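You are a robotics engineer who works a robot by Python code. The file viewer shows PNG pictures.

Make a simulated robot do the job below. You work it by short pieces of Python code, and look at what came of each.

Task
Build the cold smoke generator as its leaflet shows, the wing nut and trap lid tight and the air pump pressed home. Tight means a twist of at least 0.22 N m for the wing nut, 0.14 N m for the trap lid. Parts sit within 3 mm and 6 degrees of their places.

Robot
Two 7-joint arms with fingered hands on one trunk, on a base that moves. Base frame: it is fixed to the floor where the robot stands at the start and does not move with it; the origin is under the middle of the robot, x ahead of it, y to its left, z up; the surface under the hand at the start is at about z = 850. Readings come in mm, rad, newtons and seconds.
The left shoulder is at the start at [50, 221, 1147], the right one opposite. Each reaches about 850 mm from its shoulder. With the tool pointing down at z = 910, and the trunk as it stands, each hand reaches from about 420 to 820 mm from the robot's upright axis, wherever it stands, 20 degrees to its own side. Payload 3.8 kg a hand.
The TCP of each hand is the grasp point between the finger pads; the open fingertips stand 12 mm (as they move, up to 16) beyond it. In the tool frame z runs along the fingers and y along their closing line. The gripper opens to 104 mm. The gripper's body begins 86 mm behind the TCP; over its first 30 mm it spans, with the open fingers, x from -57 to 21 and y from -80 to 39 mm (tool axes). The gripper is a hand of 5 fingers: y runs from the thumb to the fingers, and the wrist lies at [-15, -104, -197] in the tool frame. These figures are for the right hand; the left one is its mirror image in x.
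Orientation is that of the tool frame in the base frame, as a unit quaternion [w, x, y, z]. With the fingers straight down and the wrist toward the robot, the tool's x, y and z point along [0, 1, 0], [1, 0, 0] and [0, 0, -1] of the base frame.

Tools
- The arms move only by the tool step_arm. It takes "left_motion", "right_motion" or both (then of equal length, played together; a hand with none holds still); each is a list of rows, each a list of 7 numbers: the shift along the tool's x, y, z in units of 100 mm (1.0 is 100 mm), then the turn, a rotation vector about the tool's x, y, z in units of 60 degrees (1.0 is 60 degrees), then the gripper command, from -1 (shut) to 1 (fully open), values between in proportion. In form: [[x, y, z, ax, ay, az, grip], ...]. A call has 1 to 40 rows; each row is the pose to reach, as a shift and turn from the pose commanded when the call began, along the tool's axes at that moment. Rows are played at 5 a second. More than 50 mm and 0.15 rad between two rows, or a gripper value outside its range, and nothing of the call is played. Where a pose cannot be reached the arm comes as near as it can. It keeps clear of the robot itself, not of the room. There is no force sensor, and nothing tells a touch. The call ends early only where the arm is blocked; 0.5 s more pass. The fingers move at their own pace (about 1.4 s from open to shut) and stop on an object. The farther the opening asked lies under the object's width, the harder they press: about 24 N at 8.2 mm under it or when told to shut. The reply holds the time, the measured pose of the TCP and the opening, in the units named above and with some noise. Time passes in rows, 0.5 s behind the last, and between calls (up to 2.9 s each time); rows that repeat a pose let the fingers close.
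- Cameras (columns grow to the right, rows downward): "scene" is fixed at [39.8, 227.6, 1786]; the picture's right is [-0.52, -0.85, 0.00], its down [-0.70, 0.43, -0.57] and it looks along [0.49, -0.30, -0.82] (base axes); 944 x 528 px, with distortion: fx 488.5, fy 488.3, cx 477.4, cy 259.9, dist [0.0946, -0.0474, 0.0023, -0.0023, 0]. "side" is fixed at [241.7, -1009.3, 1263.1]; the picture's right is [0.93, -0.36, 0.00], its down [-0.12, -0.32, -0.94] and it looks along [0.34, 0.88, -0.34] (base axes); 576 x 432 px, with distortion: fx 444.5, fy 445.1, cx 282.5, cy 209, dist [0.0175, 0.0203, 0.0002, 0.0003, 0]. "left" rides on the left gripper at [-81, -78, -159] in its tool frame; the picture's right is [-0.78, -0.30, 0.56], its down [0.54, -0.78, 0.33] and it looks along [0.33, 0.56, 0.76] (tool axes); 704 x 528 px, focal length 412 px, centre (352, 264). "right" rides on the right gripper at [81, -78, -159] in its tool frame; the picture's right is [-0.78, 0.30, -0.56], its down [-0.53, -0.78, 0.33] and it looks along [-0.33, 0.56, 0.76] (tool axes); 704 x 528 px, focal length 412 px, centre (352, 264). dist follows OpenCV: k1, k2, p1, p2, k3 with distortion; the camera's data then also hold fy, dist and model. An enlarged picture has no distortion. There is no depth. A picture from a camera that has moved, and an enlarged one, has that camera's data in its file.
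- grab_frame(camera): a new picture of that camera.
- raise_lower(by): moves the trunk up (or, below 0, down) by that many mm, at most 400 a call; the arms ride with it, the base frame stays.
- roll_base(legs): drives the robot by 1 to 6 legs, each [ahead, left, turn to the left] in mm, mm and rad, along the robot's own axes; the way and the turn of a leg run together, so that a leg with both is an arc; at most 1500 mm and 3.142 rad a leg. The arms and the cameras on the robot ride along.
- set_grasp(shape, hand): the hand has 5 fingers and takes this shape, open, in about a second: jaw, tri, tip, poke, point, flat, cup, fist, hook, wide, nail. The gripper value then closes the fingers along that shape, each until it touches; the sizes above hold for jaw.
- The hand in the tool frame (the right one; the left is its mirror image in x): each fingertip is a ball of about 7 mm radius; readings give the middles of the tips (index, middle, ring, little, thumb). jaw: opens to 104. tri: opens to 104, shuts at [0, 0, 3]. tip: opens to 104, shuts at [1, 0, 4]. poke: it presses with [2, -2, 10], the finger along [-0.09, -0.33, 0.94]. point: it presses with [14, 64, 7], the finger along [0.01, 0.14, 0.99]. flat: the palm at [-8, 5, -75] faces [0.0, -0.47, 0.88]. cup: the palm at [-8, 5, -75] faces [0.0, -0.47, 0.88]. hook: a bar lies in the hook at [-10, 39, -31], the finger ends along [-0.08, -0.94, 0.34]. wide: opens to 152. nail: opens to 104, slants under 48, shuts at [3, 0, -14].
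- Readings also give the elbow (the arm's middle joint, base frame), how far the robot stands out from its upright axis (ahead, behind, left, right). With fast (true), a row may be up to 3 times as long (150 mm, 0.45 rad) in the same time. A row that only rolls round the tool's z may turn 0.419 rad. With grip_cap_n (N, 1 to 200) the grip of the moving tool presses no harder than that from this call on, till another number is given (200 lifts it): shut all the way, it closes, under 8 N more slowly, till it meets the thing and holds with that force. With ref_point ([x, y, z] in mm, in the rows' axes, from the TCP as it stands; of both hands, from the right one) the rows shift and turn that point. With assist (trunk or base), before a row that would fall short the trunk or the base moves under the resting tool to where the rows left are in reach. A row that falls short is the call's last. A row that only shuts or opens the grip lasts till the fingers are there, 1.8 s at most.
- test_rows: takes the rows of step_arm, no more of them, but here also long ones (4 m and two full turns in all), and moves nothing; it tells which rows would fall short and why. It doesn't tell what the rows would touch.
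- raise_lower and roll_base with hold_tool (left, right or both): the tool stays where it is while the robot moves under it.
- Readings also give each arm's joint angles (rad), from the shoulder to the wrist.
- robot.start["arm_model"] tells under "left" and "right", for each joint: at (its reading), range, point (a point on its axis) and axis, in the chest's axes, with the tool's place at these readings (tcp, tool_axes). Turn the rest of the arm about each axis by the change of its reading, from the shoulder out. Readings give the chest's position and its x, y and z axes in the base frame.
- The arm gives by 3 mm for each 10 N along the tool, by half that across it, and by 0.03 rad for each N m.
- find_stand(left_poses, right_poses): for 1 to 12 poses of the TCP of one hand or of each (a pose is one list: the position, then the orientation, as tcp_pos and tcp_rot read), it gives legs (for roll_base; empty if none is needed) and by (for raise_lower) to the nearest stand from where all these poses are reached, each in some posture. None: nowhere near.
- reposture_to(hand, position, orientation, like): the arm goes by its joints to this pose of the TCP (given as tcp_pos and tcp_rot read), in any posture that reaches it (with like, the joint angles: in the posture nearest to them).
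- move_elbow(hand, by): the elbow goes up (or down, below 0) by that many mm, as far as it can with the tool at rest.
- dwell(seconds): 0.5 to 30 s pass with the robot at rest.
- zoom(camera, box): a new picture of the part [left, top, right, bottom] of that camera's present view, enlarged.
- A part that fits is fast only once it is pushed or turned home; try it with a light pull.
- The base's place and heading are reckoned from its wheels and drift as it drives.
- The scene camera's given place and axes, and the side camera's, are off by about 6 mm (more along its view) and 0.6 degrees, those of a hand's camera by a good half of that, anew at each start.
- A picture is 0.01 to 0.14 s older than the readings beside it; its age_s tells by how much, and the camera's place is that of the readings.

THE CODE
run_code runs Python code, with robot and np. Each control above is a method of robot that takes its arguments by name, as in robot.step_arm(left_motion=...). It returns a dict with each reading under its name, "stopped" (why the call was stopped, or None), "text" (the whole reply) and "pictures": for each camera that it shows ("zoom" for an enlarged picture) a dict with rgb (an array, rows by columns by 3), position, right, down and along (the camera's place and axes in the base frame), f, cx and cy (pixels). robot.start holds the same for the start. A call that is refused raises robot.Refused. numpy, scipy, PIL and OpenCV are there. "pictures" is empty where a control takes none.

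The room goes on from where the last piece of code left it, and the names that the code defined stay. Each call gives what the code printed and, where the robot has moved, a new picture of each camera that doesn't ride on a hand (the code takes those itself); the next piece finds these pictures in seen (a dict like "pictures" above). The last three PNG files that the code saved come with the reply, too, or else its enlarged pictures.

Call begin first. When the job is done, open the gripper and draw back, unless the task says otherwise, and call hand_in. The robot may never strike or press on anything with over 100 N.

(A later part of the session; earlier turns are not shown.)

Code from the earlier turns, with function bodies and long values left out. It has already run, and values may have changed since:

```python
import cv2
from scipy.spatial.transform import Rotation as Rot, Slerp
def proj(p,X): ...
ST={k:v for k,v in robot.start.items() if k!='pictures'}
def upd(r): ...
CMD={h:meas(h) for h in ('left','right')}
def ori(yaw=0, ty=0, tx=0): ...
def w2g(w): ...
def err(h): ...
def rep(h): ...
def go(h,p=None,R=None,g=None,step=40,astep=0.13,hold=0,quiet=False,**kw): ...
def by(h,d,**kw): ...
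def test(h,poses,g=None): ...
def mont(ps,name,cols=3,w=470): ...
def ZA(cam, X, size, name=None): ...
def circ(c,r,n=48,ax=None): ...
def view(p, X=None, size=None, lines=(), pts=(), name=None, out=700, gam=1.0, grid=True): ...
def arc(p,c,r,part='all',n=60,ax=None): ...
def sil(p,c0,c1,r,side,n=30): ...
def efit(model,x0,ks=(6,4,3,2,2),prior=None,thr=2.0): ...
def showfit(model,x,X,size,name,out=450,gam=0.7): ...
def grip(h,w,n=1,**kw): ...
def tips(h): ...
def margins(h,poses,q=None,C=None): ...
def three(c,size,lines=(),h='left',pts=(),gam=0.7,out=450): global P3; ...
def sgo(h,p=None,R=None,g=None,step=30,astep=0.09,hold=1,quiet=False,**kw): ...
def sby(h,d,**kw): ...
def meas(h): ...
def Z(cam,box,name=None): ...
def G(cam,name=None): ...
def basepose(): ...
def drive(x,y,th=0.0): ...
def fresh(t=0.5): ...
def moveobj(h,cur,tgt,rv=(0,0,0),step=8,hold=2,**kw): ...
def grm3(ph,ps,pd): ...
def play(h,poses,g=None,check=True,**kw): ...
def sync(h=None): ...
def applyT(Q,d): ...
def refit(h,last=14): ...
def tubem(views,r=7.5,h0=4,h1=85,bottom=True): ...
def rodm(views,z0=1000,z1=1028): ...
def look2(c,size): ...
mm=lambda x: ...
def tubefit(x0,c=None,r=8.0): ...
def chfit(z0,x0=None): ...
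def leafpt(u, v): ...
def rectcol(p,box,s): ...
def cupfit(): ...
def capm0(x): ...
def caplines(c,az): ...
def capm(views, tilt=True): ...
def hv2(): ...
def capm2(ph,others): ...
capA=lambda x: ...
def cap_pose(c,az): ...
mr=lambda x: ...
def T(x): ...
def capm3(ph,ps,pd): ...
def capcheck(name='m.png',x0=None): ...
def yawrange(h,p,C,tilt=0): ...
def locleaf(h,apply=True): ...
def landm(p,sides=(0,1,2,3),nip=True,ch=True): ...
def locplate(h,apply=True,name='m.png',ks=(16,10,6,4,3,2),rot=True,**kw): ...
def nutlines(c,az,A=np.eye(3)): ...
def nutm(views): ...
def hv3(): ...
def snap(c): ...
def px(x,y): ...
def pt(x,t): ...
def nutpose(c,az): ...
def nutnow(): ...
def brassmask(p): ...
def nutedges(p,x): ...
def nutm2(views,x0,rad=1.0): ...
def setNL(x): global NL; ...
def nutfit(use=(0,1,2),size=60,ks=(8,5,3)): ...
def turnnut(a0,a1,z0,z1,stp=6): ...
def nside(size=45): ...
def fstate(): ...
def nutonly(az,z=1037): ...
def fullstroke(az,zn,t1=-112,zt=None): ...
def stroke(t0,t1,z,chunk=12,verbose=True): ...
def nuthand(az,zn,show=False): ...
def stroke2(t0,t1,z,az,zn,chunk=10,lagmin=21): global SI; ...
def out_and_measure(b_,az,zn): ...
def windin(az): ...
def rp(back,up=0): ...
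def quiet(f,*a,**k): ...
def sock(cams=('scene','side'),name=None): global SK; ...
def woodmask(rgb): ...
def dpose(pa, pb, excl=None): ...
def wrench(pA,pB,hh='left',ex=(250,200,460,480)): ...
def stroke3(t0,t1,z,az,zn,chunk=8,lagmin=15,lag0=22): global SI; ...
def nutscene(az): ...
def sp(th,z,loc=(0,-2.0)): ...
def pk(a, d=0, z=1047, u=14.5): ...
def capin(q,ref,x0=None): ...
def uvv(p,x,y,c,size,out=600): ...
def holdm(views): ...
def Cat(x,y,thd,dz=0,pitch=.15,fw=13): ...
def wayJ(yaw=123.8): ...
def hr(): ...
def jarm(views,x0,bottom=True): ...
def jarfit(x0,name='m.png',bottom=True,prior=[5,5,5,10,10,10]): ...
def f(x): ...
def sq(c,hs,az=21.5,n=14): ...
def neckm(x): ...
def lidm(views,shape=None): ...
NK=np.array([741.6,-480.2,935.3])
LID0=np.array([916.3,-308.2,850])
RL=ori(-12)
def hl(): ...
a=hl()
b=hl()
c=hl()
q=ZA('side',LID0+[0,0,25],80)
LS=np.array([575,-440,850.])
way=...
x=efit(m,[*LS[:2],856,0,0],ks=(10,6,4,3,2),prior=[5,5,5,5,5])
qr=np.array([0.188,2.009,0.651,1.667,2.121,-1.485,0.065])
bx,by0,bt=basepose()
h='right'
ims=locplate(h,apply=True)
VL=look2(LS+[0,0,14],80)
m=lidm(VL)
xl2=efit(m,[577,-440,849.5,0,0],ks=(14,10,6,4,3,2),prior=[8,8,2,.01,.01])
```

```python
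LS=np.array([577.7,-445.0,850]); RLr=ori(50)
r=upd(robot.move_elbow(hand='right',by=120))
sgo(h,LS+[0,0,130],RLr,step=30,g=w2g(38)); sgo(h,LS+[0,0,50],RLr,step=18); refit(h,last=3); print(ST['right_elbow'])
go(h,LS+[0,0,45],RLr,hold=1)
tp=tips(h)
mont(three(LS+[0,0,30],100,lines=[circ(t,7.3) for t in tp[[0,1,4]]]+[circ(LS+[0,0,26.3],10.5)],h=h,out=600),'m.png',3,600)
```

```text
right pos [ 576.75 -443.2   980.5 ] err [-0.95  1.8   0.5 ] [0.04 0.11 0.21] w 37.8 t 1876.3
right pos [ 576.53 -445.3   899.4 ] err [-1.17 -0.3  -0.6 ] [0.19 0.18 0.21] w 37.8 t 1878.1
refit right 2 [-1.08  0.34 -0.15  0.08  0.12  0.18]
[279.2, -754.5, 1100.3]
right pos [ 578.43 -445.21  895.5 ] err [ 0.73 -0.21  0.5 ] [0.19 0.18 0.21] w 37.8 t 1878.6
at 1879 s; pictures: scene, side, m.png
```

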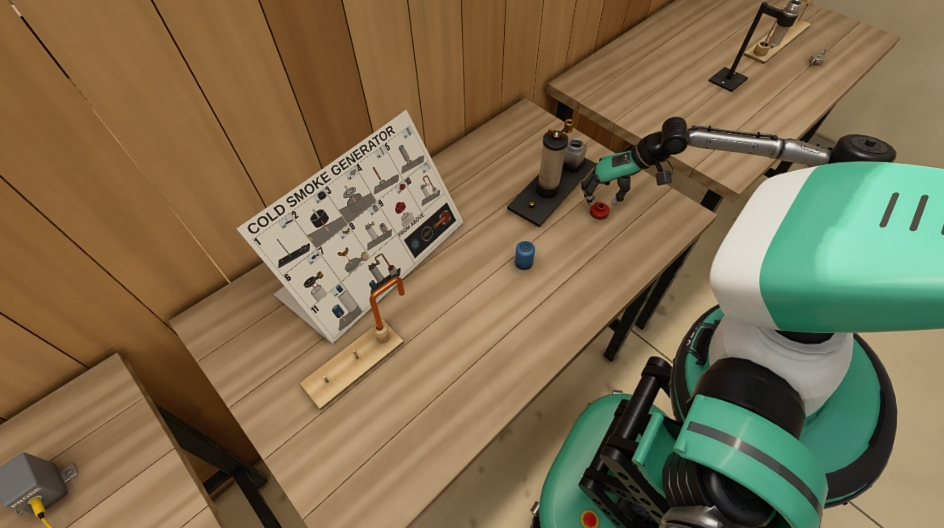

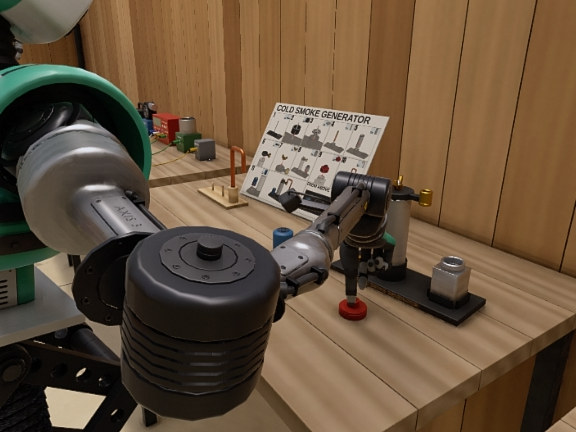

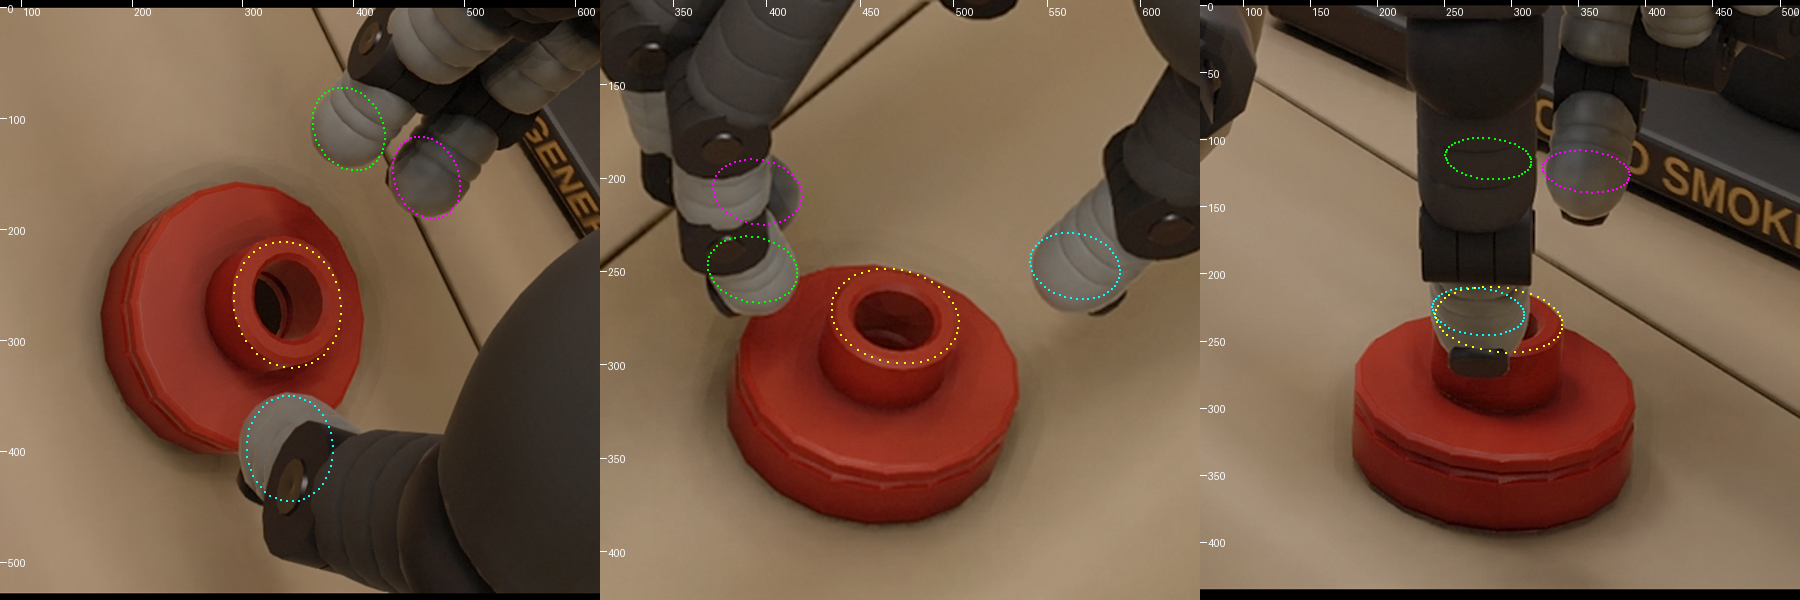

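```python
go(h,LS+[-0.4,0,26.3],RLr,step=4,hold=1); print(tips(h)[[0,1,4]])
grip(h,14,3); fresh(.5); print(ST['right_fingertips'])
def hr2(): return Z('right',[244,280,424,415])
a=hr2(); sby(h,[0,0,8],step=3); fresh(2); b=hr2()
sby(h,[0,-10,110],step=20,quiet=True); sgo(h,[720,-540,995],ori(45),step=25,quiet=True); print(ST['right_elbow'])
sgo(h,NK+[0,0,26.3+8],ori(45),step=12); c=hr2(); print(ST['right_elbow'])
cc=NK+[0,0,20]
mont(three(cc,100,h=h,out=600,lines=[circ(NK+[0,0,8],23.3)])+[a,b,c],'m.png',3,600)
```

```text
right pos [ 576.74 -444.7   877.6 ] err [-0.56  0.3   1.3 ] [0.08 0.22 0.11] w 37.8 t 1879.9
[[ 587.04 -419.56  873.6 ]
 [ 599.81 -430.49  874.33]
 [ 559.72 -464.89  874.74]]
right w 17.7 [[8.0, 15.5, 4.4], [-9.6, 14.6, 3.0], [-24.9, -5.6, -65.1], [-35.8, -6.0, -70.0], [1.0, -13.6, 2.0]]
[[8.8, 14.9, 3.1], [-9.6, 14.6, 3.0], [-24.8, -4.8, -65.5], [-37.2, -5.8, -69.7], [1.0, -13.6, 2.0]]
right pos [ 577.23 -445.4   884.1 ] err [-0.07 -0.4  -0.2 ] [0.25 0.03 0.21] w 16.9 t 1884.2
[347.7, -727.7, 1165.6]
right pos [ 740.91 -479.78  969.5 ] err [-0.69  0.42 -0.1 ] [-0.12  0.3  -0.15] w 17.3 t 1894.0
[383.5, -700.7, 1188.2]
at 1894 s; pictures: scene, side, m.png
```

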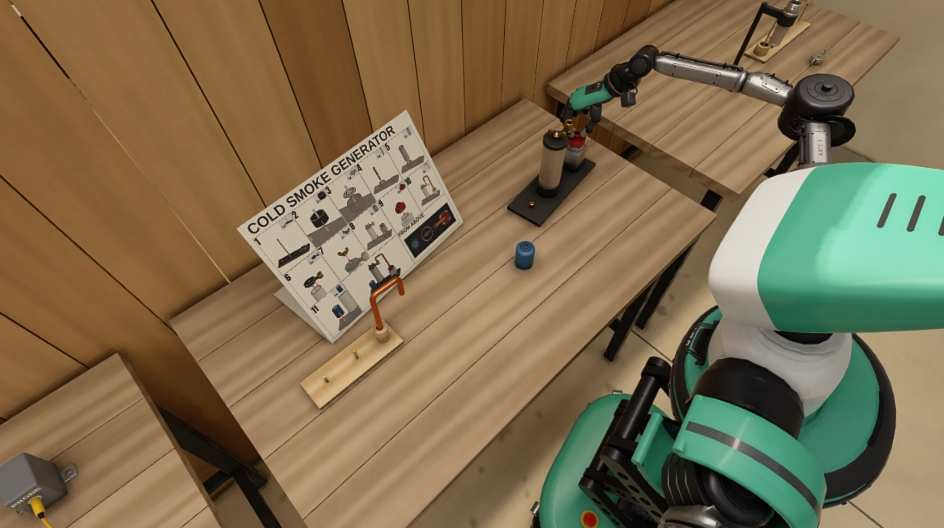

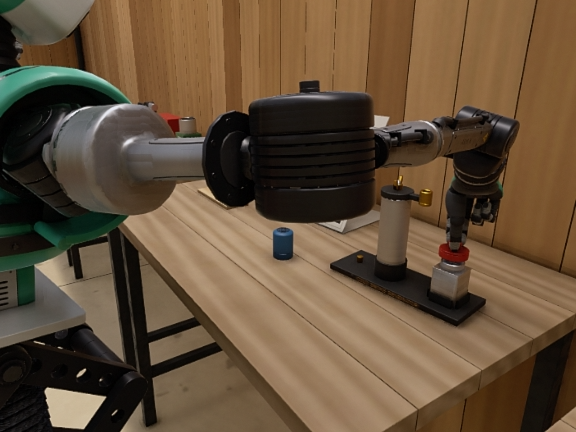

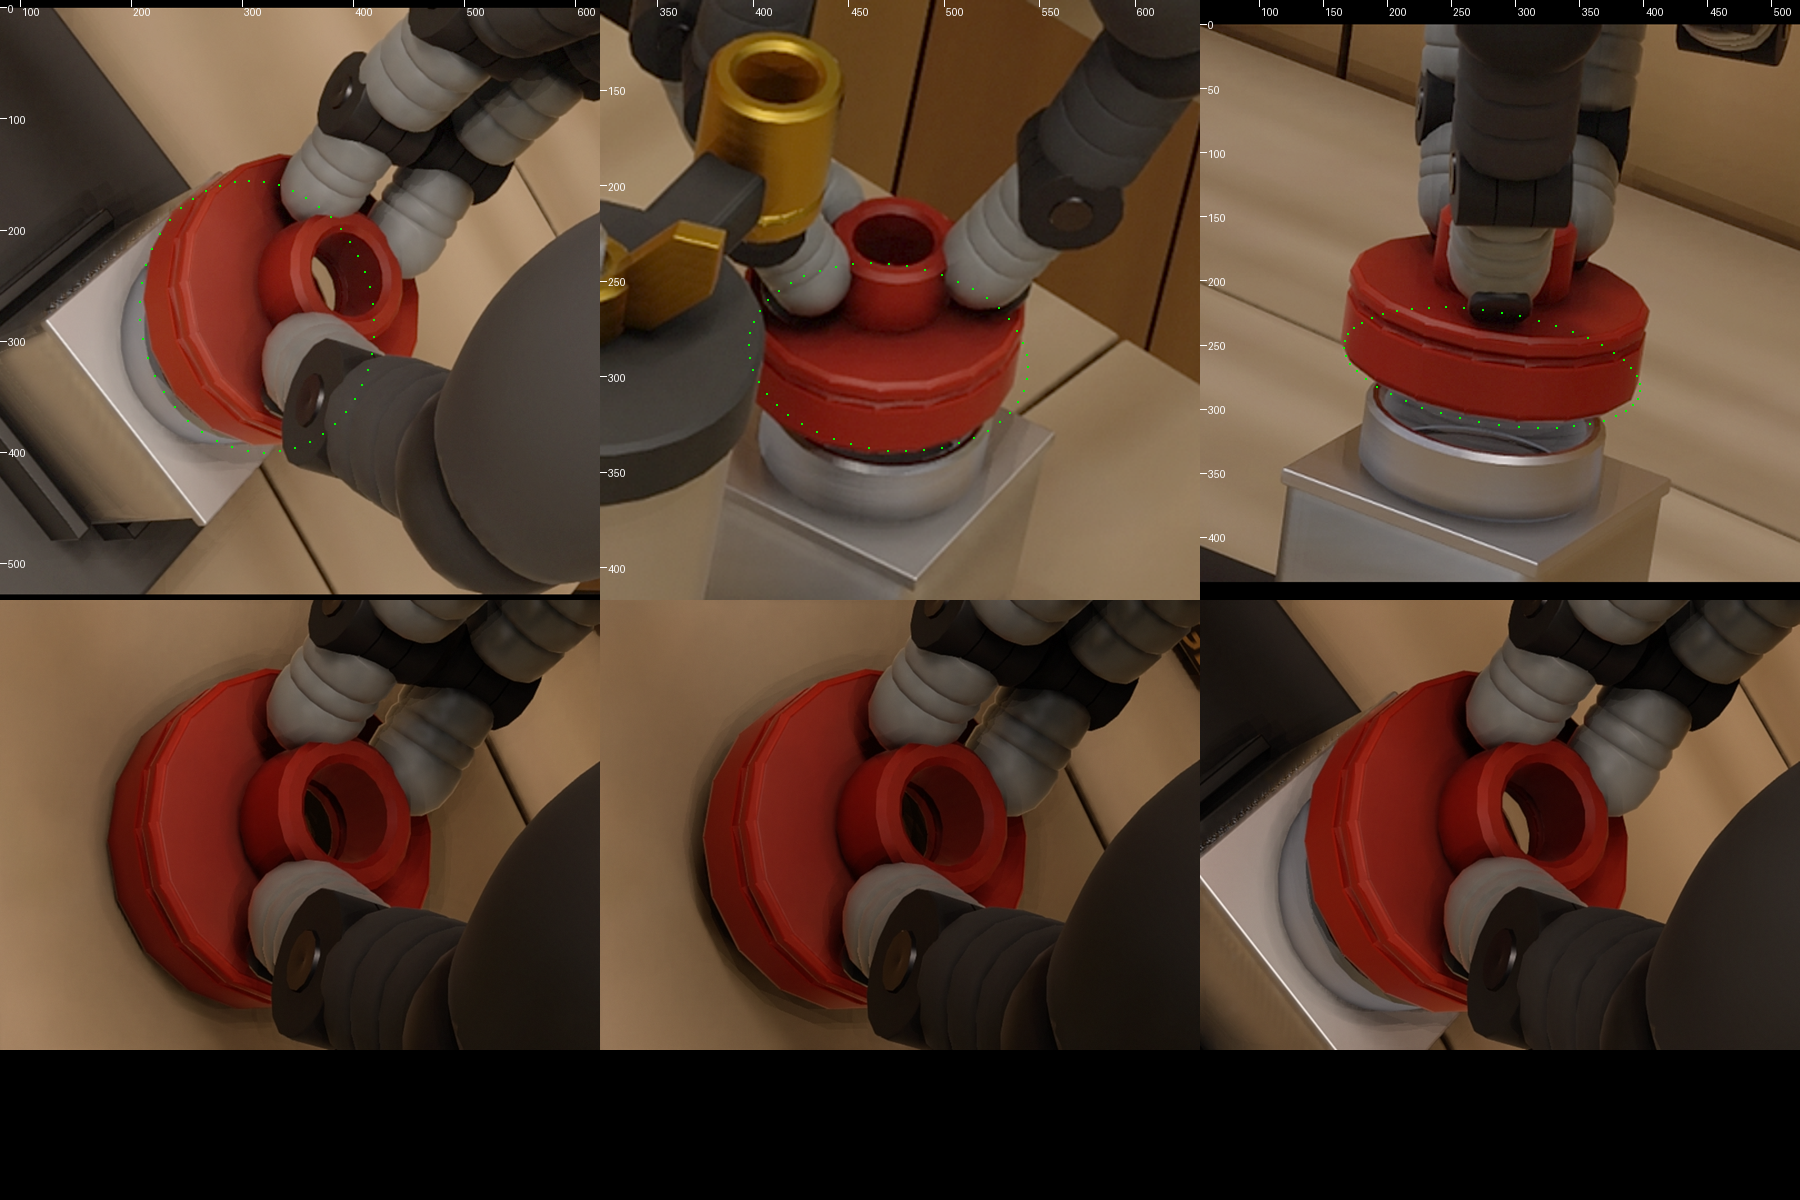

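```python
def redim(p):
    q={k:v for k,v in p.items() if k in ('position','right','down','along','f','cx','cy','dist','fy')}
    a=cv2.GaussianBlur(p['rgb'].astype(np.float32),(0,0),.7); r=(a[...,0]-a[...,1])/(a[...,0]+a[...,1]+12)
    q['rgb']=np.repeat((np.clip((r-.2)/.35,0,1)*200)[...,None],3,2).astype(np.uint8); q['orig']=p; return q
def lidfit(x0,name='m.png',cams=('scene','side'),prior=[5,5,5,4,4],ks=(10,7,5,3,2)):
    c0=np.array(x0[:3])+[0,0,12]; V=[ZA(cm,c0,90) for cm in cams]; Rd=[redim(p) for p in V]
    def m(x):
        A=Rot.from_rotvec(np.radians([x[3],x[4],0])).as_matrix(); c=np.array(x[:3]); a=A[:,2]; o=[]
        for p,q,cm in zip(V,Rd,cams):
            o+=[(q,arc(p,c+a*.3,22.7,(-65,80) if cm=='scene' else (-80,80),ax=A,n=30)),(q,sil(p,c+a*2,c+a*12,23.15,1,8)),(q,arc(p,c+a*13.3,23.1,(100,125),ax=A,n=8))]
            if cm!='scene': o+=[(q,sil(p,c+a*2,c+a*12,23.15,-1,8)),(q,arc(p,c+a*13.3,23.1,(235,260),ax=A,n=8))]
            if cm!='side' or CMD['right'][0][2]>1000: o+=[(p,arc(p,c+a*25.5,6.47,'all',ax=A,n=20))]
        return o
    x=efit(m,x0,ks=ks,prior=prior)
    ims=[view(p,c0,80,lines=[P for q,P in m(x) if q is p or q.get('orig') is p],out=550,gam=.6,grid=False) for p in V]
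    if name: mont(ims,name,len(ims),550)
    return x
x=lidfit([*NK[:2],943.5,0,0])
```

```text
fit [ 742.91 -477.88  942.5    -0.3     0.2 ] med res 0.5 n 122
at 1894 s; pictures: m.png
```

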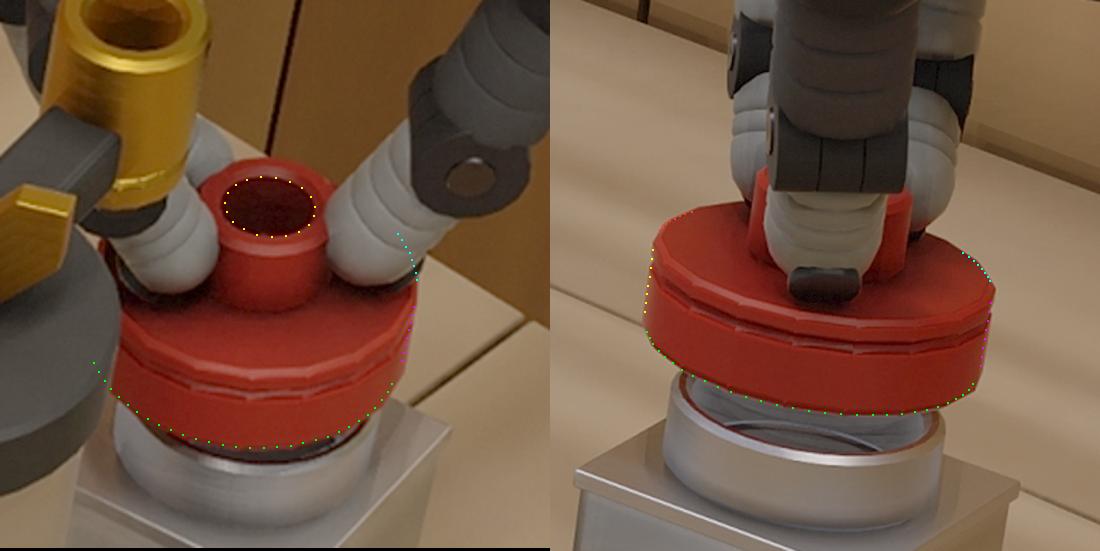

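```python
def setLL(x):
    global LL
    LL=CMD[h][1].T@(np.array(x[:3])-CMD[h][0]); print('LL',LL)
def lp(th,z): R=ori(th); return np.r_[NK[:2],z]-R@LL,R
setLL(x); sgo(h,*lp(56,938),step=3,astep=.05)
x=lidfit([*NK[:2],938,0,0]); setLL(x); go(h,*lp(56,937),hold=1,quiet=True)
for z in (935,933,931,929,927,925.5,924):
    go(h,*lp(56,z),step=1,hold=1); x=lidfit([*NK[:2],z,0,0],prior=[3,3,5,2,2])
    if x[2]>z+1.2 or err(h)[0][2]>2.6: break
```

```text
LL [ 0.71  2.57 27.1 ]
right pos [ 741.29 -482.69  965.5 ] err [0.54 0.05 0.4 ] [-0.25 -0.04  0.02] w 17.3 t 1895.7
fit [ 742.84 -479.5   938.64   -1.34   -0.06] med res 0.42 n 125
LL [ 0.08  3.84 26.46]
right pos [ 740.28 -483.68  962.3 ] err [ 0.77 -0.25  0.84] [-0.4  -0.12  0.02] w 17.3 t 1896.9
fit [ 742.38 -481.01  934.92   -1.23   -0.07] med res 0.4 n 127
right pos [ 739.58 -483.67  959.9 ] err [ 0.07 -0.25  0.44] [-0.25 -0.04  0.02] w 17.3 t 1897.6
fit [ 741.85 -480.08  933.26   -0.13    0.15] med res 0.27 n 130
right pos [ 740.28 -484.58  957.7 ] err [ 0.76 -1.15  0.24] [-0.25 -0.04  0.02] w 17.3 t 1898.6
fit [ 741.71 -480.78  930.58   -1.47    0.04] med res 0.42 n 127
right pos [ 739.79 -483.38  955.3 ] err [ 0.27  0.05 -0.16] [-0.29 -0.15  0.02] w 17.4 t 1899.4
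fit [ 741.75 -480.2   929.63   -0.38   -1.16] med res 0.45 n 127
right pos [ 739.99 -483.38  955.  ] err [0.47 0.05 1.54] [-0.29 -0.15  0.02] w 17.5 t 1900.1
fit [ 741.7  -480.42  929.44   -0.9    -0.85] med res 0.42 n 124
at 1900 s; pictures: scene, side, m.png
```

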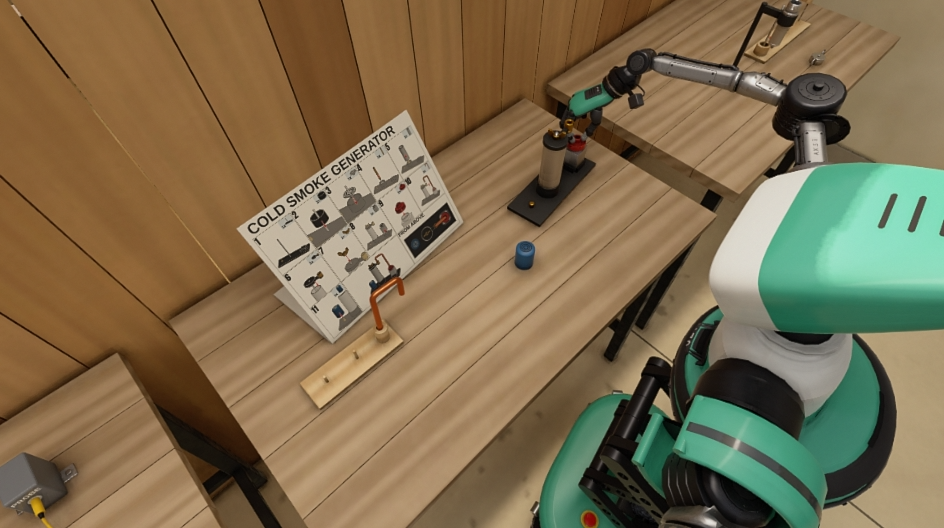

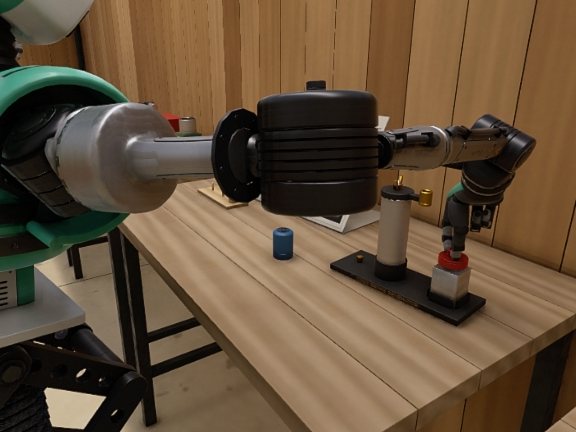

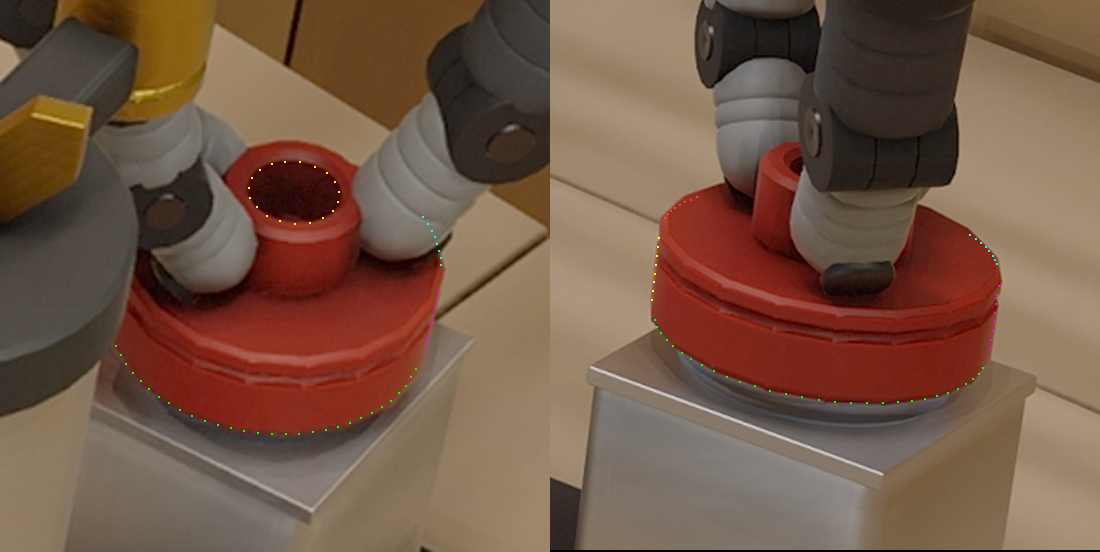

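```python
DF=np.array([1.0,1.5,0])
def lp(th,z,o=(0,2.0,26.46)): R=ori(th); return np.r_[NK[:2],z]-DF-R@np.array(o),R
def turn(t0,t1,z0,z1,stp=5,f=None):
    f=f or lp; n=int(np.ceil(abs(t1-t0)/stp)); ps=[f(a,z) for a,z in zip(np.linspace(t0,t1,n+1)[1:],np.linspace(z0,z1,n+1)[1:])]
    ok=play(h,ps+[ps[-1]]); rep(h); return ok
turn(56,26,927.6,927.3); x=lidfit([*NK[:2],929,0,0],prior=[3,3,5,2,2],name=None)
turn(26,-2,927.3,927.0); x=lidfit([*NK[:2],929,0,0],prior=[3,3,5,2,2],name='m1.png')
a=ZA('scene',[735,-460,1010],220); b=ZA('side',[735,-460,1010],260); mont([a,b],'m.png',2,800)
```

```text
right pos [ 738.49 -483.27  956.6 ] err [-0.31 -0.69  2.84] [ 0.04 -0.16 -0.39] w 17.4 t 1901.7
fit [ 742.04 -480.15  929.28    0.49   -0.87] med res 0.42 n 126
right pos [ 738.4  -481.77  956.1 ] err [-0.2  -0.14  2.64] [-0.17 -0.48  0.  ] w 17.4 t 1903.3
fit [ 741.8  -480.51  928.6    -0.92    0.44] med res 0.42 n 120
at 1903 s; pictures: scene, side, m1.png, m.png
```

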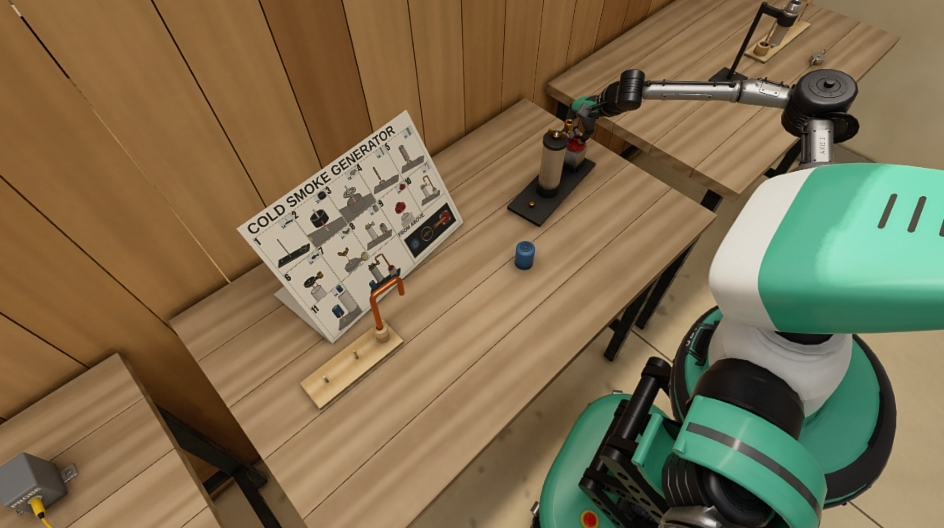

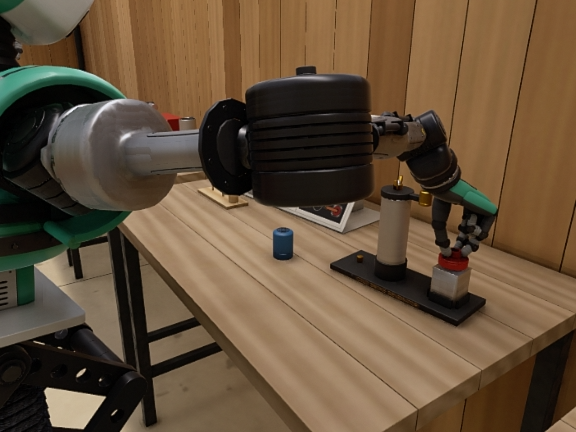

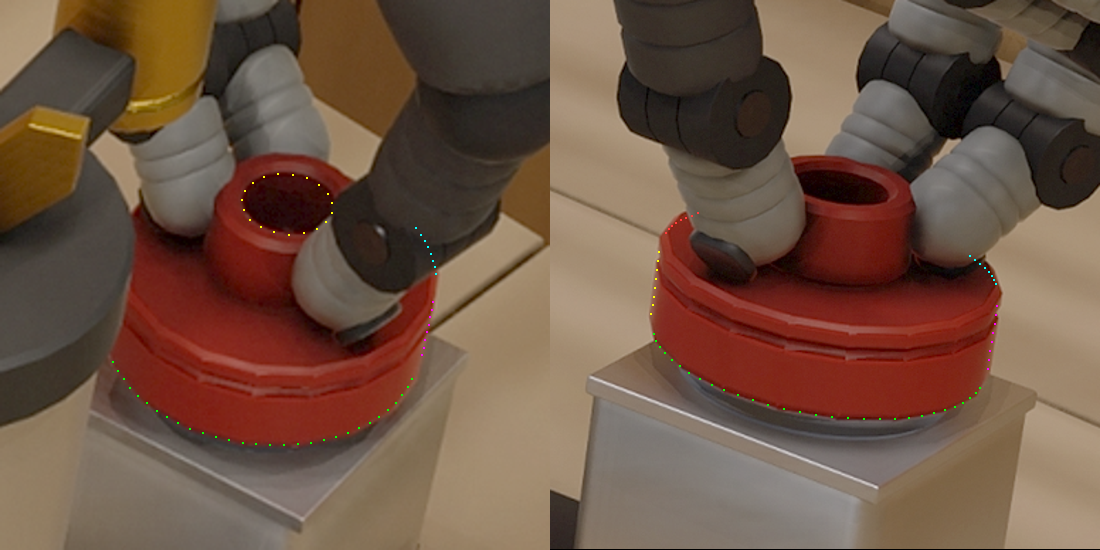

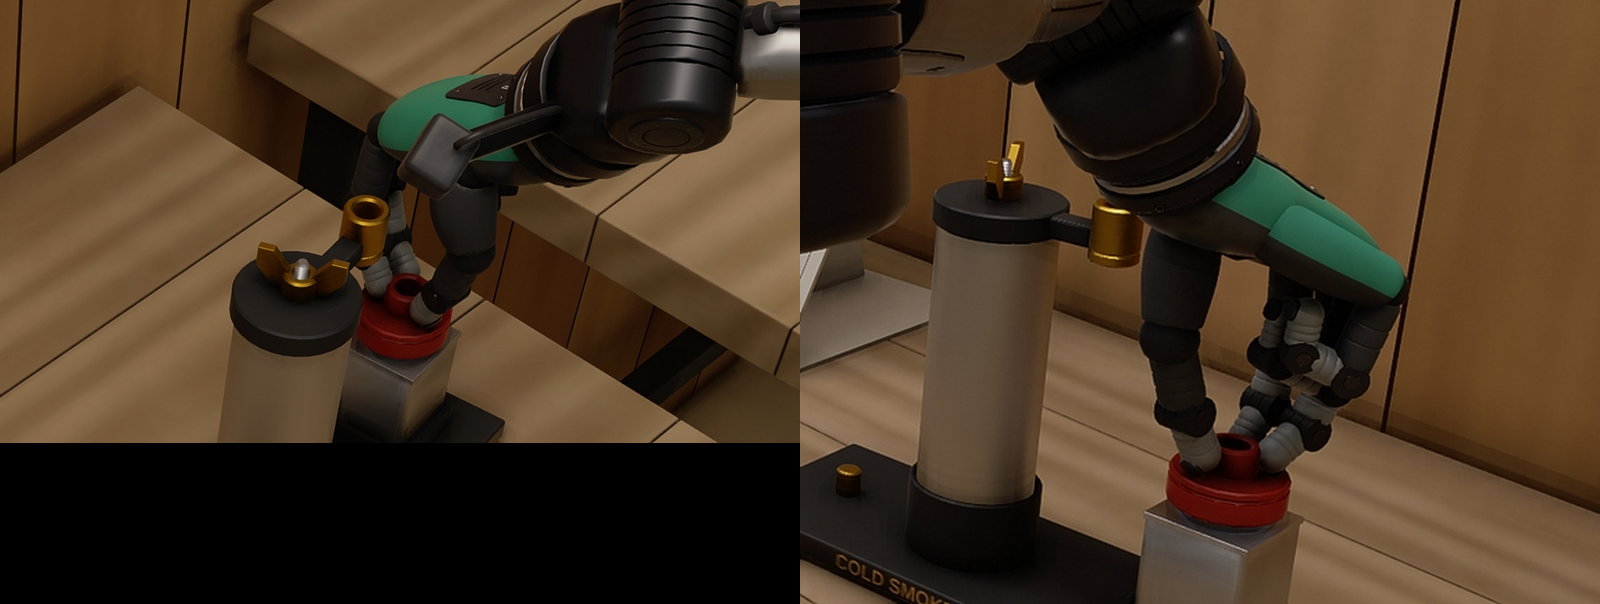

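```python
EXR=(200,200,480,480)
def release_meas():
    fresh(.6); pA=G(h); grip(h,40,2); fresh(); pB=G(h); d=wrench(pA,pB,hh=h,ex=EXR); return np.radians(d[2])/0.03
def lidstroke(zl,t0=56,t1=-6,drop=0.7):
    th=np.degrees(np.arctan2(CMD[h][1][1,1],CMD[h][1][0,1]))
    turn(th,t0,zl+2,zl+2,stp=8); go(h,*lp(t0,zl-0.3),hold=0,quiet=True); quiet(grip,h,14,3); fresh(.5)
    turn(t0,t1,zl-0.8,zl-0.8-drop); go(h,*lp(t1,zl-drop),quiet=True)
    T=release_meas(); x=lidfit([*NK[:2],zl-drop,0,0],prior=[2,2,5,.5,.5],name='m1.png'); LOGL.append((round(float(x[2]),2),round(float(T),2))); return x[2]
LOGL=[]
go(h,*lp(-2,928.8),hold=1); print(release_meas()); zl=lidfit([*NK[:2],928.6,0,0],prior=[2,2,5,.5,.5],name=None)[2]
for i in range(3):
    zl=lidstroke(zl)
    if LOGL[-1][1]>0.12: break
print(LOGL)
```

```text
right pos [ 738.   -481.96  956.3 ] err [-0.61 -0.33  1.04] [-0.25 -0.4   0.  ] w 17.4 t 1903.8
right w 41.3 [[8.5, 26.9, 4.2], [-8.9, 27.3, 4.1], [-25.1, -6.9, -56.4], [-36.4, -7.9, -63.6], [-0.6, -26.9, 3.0]]
torque Nm (world) [ 0.02 -0.06  0.04] force N (tool) [ 4.5 -4.5 -1.4]
0.039837623780673515
fit [ 742.12 -480.46  928.77   -0.48   -0.56] med res 0.47 n 103
right pos [ 739.69 -482.77  957.3 ] err [0.21 0.58 0.07] [-0.21 -0.29  0.02] w 41.3 t 1908.6
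right pos [ 738.9  -480.77  954.2 ] err [0.29 0.72 0.47] [-0.26 -0.23  0.03] w 17.0 t 1915.0
right w 41.1 [[9.6, 26.6, 4.2], [-8.2, 26.7, 3.6], [-24.5, -7.2, -56.2], [-37.3, -7.6, -62.3], [0.2, -28.2, 2.4]]
torque Nm (world) [ 0.03 -0.03  0.04] force N (tool) [-4.  -1.1 -1.6]
fit [ 742.45 -480.11  928.43   -0.11   -0.9 ] med res 0.45 n 105
right pos [ 741.79 -483.19  957.5 ] err [2.31 0.17 0.61] [-0.11  0.03 -0.09] w 41.3 t 1920.6
right pos [ 738.69 -482.57  955.2 ] err [ 0.08 -1.08  1.81] [-0.33 -0.14  0.11] w 16.1 t 1926.8
right w 42.1 [[9.7, 26.5, 4.5], [-9.3, 28.4, 3.8], [-24.9, -6.0, -55.1], [-36.4, -8.6, -61.6], [0.6, -29.0, 3.8]]
torque Nm (world) [ 0.01 -0.1  -0.09] force N (tool) [-3.6  5.5 -1.1]
fit [ 741.89 -480.38  928.18   -0.09   -0.68] med res 0.47 n 102
right pos [ 739.69 -483.37  955.9 ] err [ 0.21 -0.02 -0.74] [-0.29  0.21 -0.09] w 42.3 t 1932.6
right pos [ 739.31 -480.57  953.6 ] err [0.69 0.92 0.46] [ 0.14 -0.33 -0.38] w 32.5 t 1938.6
right w 41.0 [[8.5, 26.4, 4.0], [-9.1, 28.3, 4.3], [-24.8, -7.4, -54.9], [-35.2, -8.2, -61.6], [-0.4, -27.9, 3.2]]
torque Nm (world) [-0.01 -0.1  -0.11] force N (tool) [ 0.5  2.7 -3.5]
fit [ 742.1  -480.66  927.8    -0.09   -0.88] med res 0.48 n 103
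[(928.43, 0.04), (928.18, -0.09), (927.8, -0.11)]
at 1941 s; pictures: scene, side, m1.png
```

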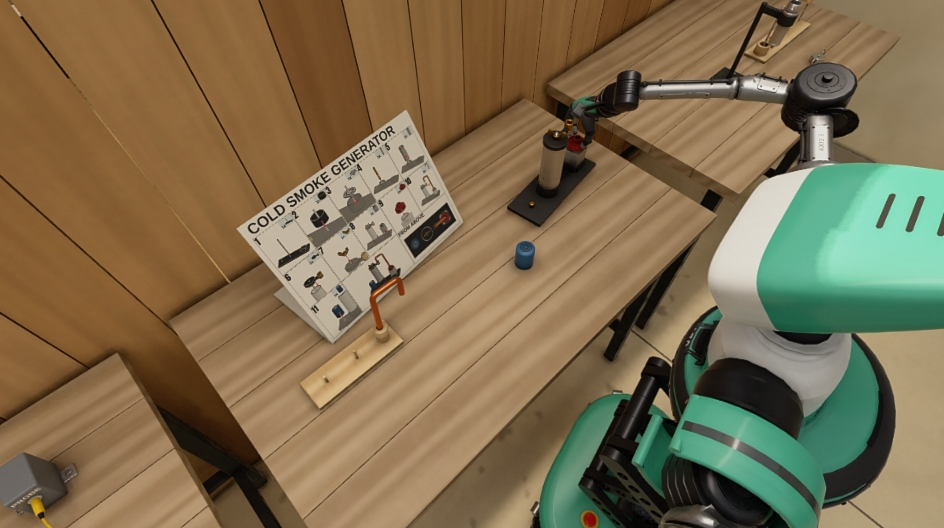

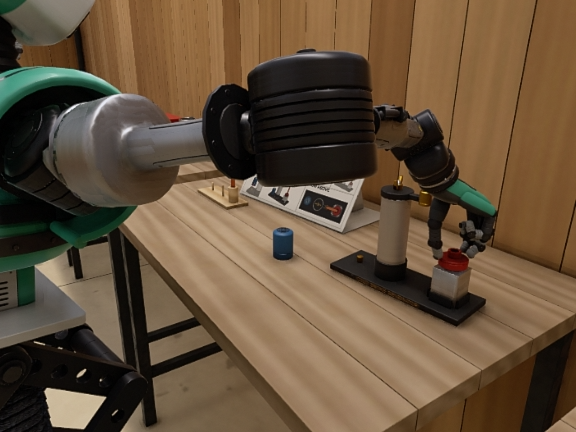

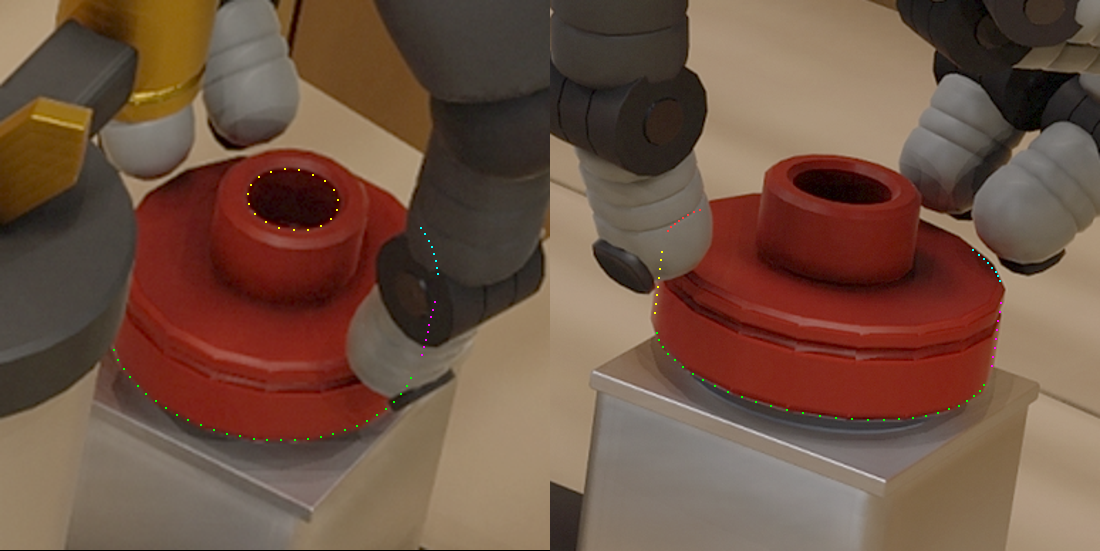

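```python
def lidstroke(zl,t0=58,t1=-10,drop=0.36):
    th=np.degrees(np.arctan2(CMD[h][1][1,1],CMD[h][1][0,1]))
    quiet(turn,th,t0,zl+2,zl+2,stp=8); go(h,*lp(t0,zl+0.8),hold=0,quiet=True); quiet(grip,h,14,3); fresh(.5); w=ST['right_gripper_width']
    quiet(turn,t0,t1,zl+0.6,zl+0.6-drop); e=err(h); w2=ST['right_gripper_width']
    quiet(grip,h,40,2); x=quiet(lidfit,[*NK[:2],zl-drop,0,0],prior=[2,2,5,.5,.5],name='m1.png'); LOGL.append(round(float(x[2]),2)); print(w,w2,e[0].round(1),e[1].round(2),x.round(2)); return x[2]
LOGL=[927.8]
for i in range(6):
    zl=lidstroke(zl)
    if len(LOGL)>2 and LOGL[-3]-LOGL[-1]<0.35: break
print(LOGL,ST['right_elbow'])
```

```text
18.8 16.8 [1.1 0.5 1.5] [-0.22  0.26 -0.03] [ 742.31 -480.26  927.25   -0.14   -0.87]
31.8 14.5 [ 0.3  0.3 -0.1] [-0.09 -0.07 -0.03] [ 742.35 -480.27  926.9    -0.28   -0.79]
16.0 17.3 [ 0.6 -1.2  0.6] [-0.03 -0.32 -0.03] [ 742.32 -480.34  926.46   -0.16   -0.81]
17.6 15.5 [-0.2 -1.   0.9] [-0.32  0.03 -0.19] [ 742.27 -480.29  925.94   -0.11   -0.71]
18.0 16.0 [ 0.4 -0.8  0.5] [-0.09 -0.07 -0.36] [ 742.25 -480.19  925.45   -0.01   -0.94]
15.9 16.3 [0.9 0.9 0.9] [-0.34 -0.13 -0.11] [ 742.11 -480.59  924.99   -0.23   -0.9 ]
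[927.8, 927.25, 926.9, 926.46, 925.94, 925.45, 924.99] [389.8, -678.2, 1237.0]
at 2001 s; pictures: scene, side, m1.png
```

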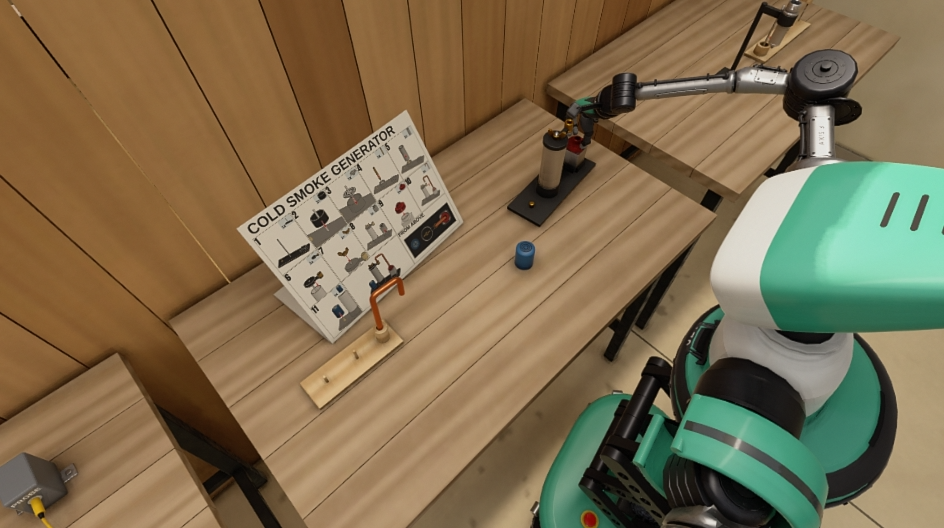

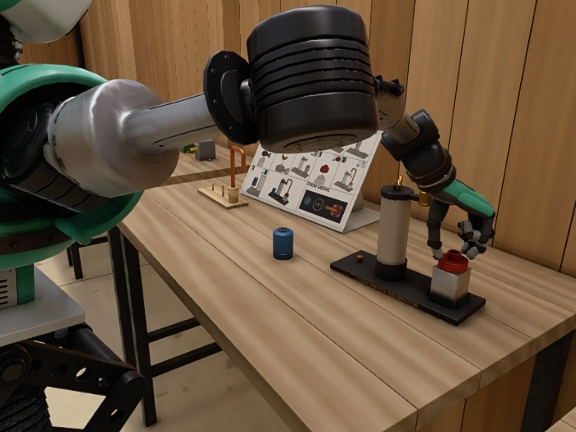

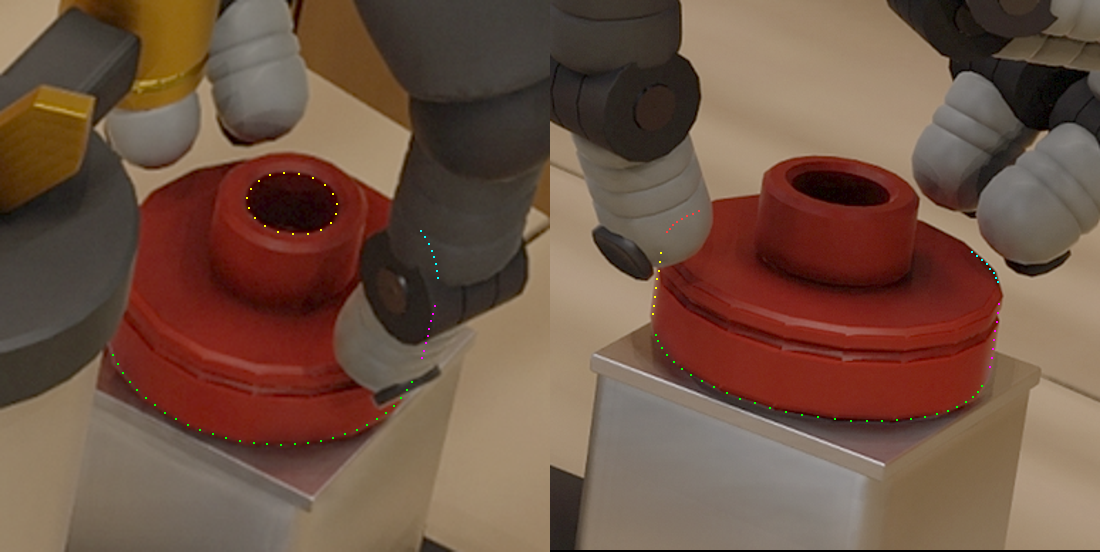

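```python
for i in range(5):
    zl=lidstroke(zl,drop=.45)
    if LOGL[-2]-LOGL[-1]<0.28: break
print(LOGL)
```

```text
18.5 16.1 [0.4 0.7 1.5] [-0.12 -0.4  -0.03] [ 742.03 -480.56  924.96   -0.09   -0.81]
[927.8, 927.25, 926.9, 926.46, 925.94, 925.45, 924.99, 924.96]
at 2012 s; pictures: scene, side, m1.png
```

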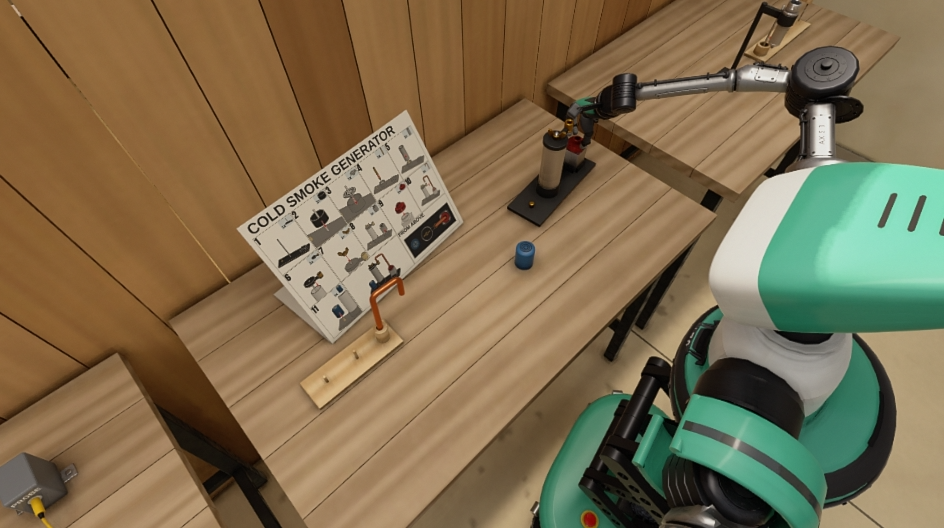

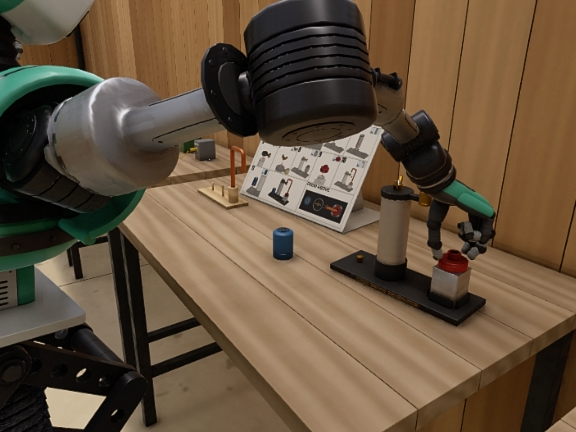

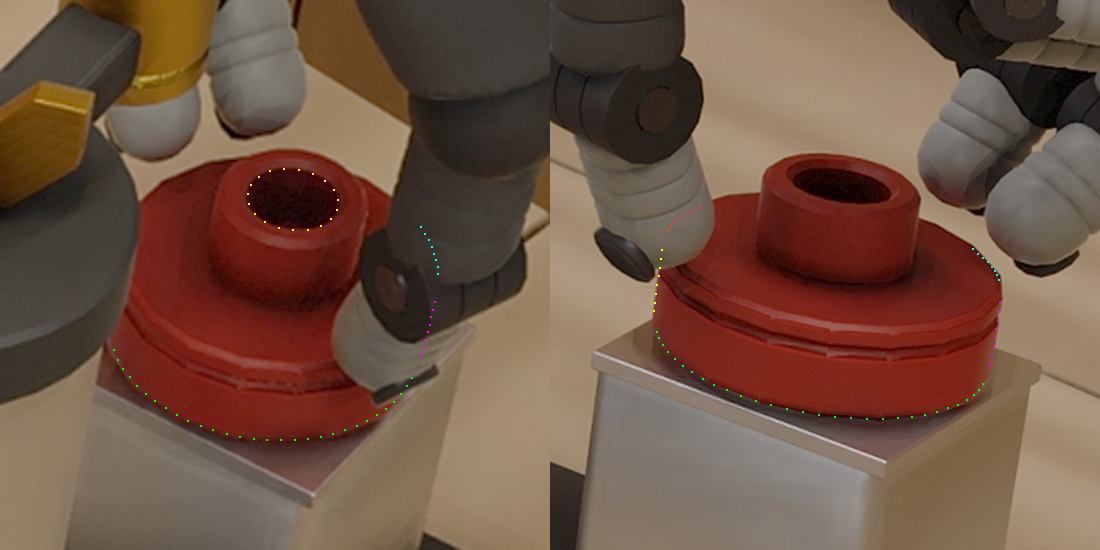

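```python
from scipy.ndimage import map_coordinates, gaussian_filter1d
def lidphase(rng=(-60,60)):
    # phase (deg, mod 18) of the lid's facets as the side camera sees them
    c=np.array([742.1,-480.5,925.0]); p=ZA('side',c+[0,0,8],75); g=p['rgb'].astype(float).sum(2)
    d=np.array(p['position'])-c; a0=np.degrees(np.arctan2(d[1],d[0])); a=np.arange(a0+rng[0],a0+rng[1],.5); zs=np.arange(8.5,14.6,.25)
    U=np.array([map_coordinates(g,proj(p,c+np.c_[22.9*np.cos(np.radians(a)),22.9*np.sin(np.radians(a)),0*a+z])[:,::-1].T,order=1) for z in zs])
    U-=gaussian_filter1d(U,18,axis=1); return a,U,p
def rimp(th,z=933.5): R=ori(th); return np.r_[742.1,-480.5,z]-DF-R@np.array([0,0.0,3.7]),R
grip(h,62,2); quiet(turn,-10,50,927,927,stp=8); go(h,*rimp(50),step=4,hold=1); print(tips(h)[[0,1,4]])
p0=G(h); grip(h,39,3); fresh(.8); p1=G(h); wrench(p1,p0,hh=h,ex=EXR)
ims=[]; th=50
for i in range(5):
    if i: turn(th,th-6,933.5,933.5,stp=3,f=rimp); th-=6
    q=ZA('side',[742,-480.5,933],75); ims.append(view(q,[742,-480.5,933],70,out=450,gam=.6,grid=False)); ims.append(hr()); print(ST['right_fingertips'][0],ST['right_fingertips'][4])
fresh(.6); pA=G(h); grip(h,60,2); fresh(); pB=G(h); wrench(pA,pB,hh=h,ex=EXR)
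mont(ims[0::2]+ims[1::2],'m.png',5,380)
x=lidfit([*NK[:2],925,0,0],prior=[2,2,5,.5,.5],name=None)
```

```text
right w 59.2 [[8.0, 38.2, 3.4], [-9.1, 37.8, 3.9], [-24.9, -6.9, -54.8], [-35.1, -7.8, -62.7], [-0.2, -38.2, 2.8]]
right pos [ 742.18 -483.89  937.4 ] err [ 1.08 -1.89  0.2 ] [-0.15 -0.07 -0.15] w 59.3 t 2016.0
[[ 760.7  -449.54  933.93]
 [ 773.52 -460.87  933.48]
 [ 717.71 -513.23  934.65]]
right w 38.6 [[9.4, 27.4, 4.0], [-9.2, 26.7, 4.2], [-25.3, -6.1, -64.3], [-36.7, -5.9, -69.5], [0.4, -29.5, 2.2]]
torque Nm (world) [ 0.07 -0.08  0.01] force N (tool) [ 1.   0.2 -0.5]
[9.4, 27.4, 4.0] [0.3, -30.3, 3.7]
right pos [ 741.89 -482.49  938.1 ] err [ 0.79 -0.49  0.9 ] [-0.29 -0.38  0.19] w 38.8 t 2019.9
[9.1, 26.2, 3.6] [-2.1, -28.5, 3.4]
right pos [ 741.   -481.28  937.8 ] err [-0.1   0.72  0.6 ] [-0.15 -0.31 -0.07] w 38.0 t 2021.2
[9.1, 26.2, 3.6] [-0.1, -29.3, 2.6]
right pos [ 742.19 -483.49  937.6 ] err [ 1.09 -1.49  0.4 ] [-0.21 -0.14 -0.12] w 39.4 t 2022.5
[9.1, 26.2, 3.6] [-0.8, -29.8, 2.7]
right pos [ 741.69 -482.49  936.9 ] err [ 0.59 -0.49 -0.3 ] [-0.16 -0.04 -0.23] w 40.3 t 2023.6
[9.0, 26.8, 3.4] [0.5, -28.7, 3.0]
right w 60.1 [[9.7, 36.6, 4.1], [-9.1, 37.2, 4.4], [-24.7, -7.2, -54.9], [-35.5, -8.2, -62.4], [0.8, -37.8, 3.4]]
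torque Nm (world) [-0.05 -0.    0.05] force N (tool) [-3.3 -0.8  2.3]
fit [ 742.25 -480.49  925.06   -0.51   -1.37] med res 0.43 n 107
at 2027 s; pictures: scene, side, m.png
```

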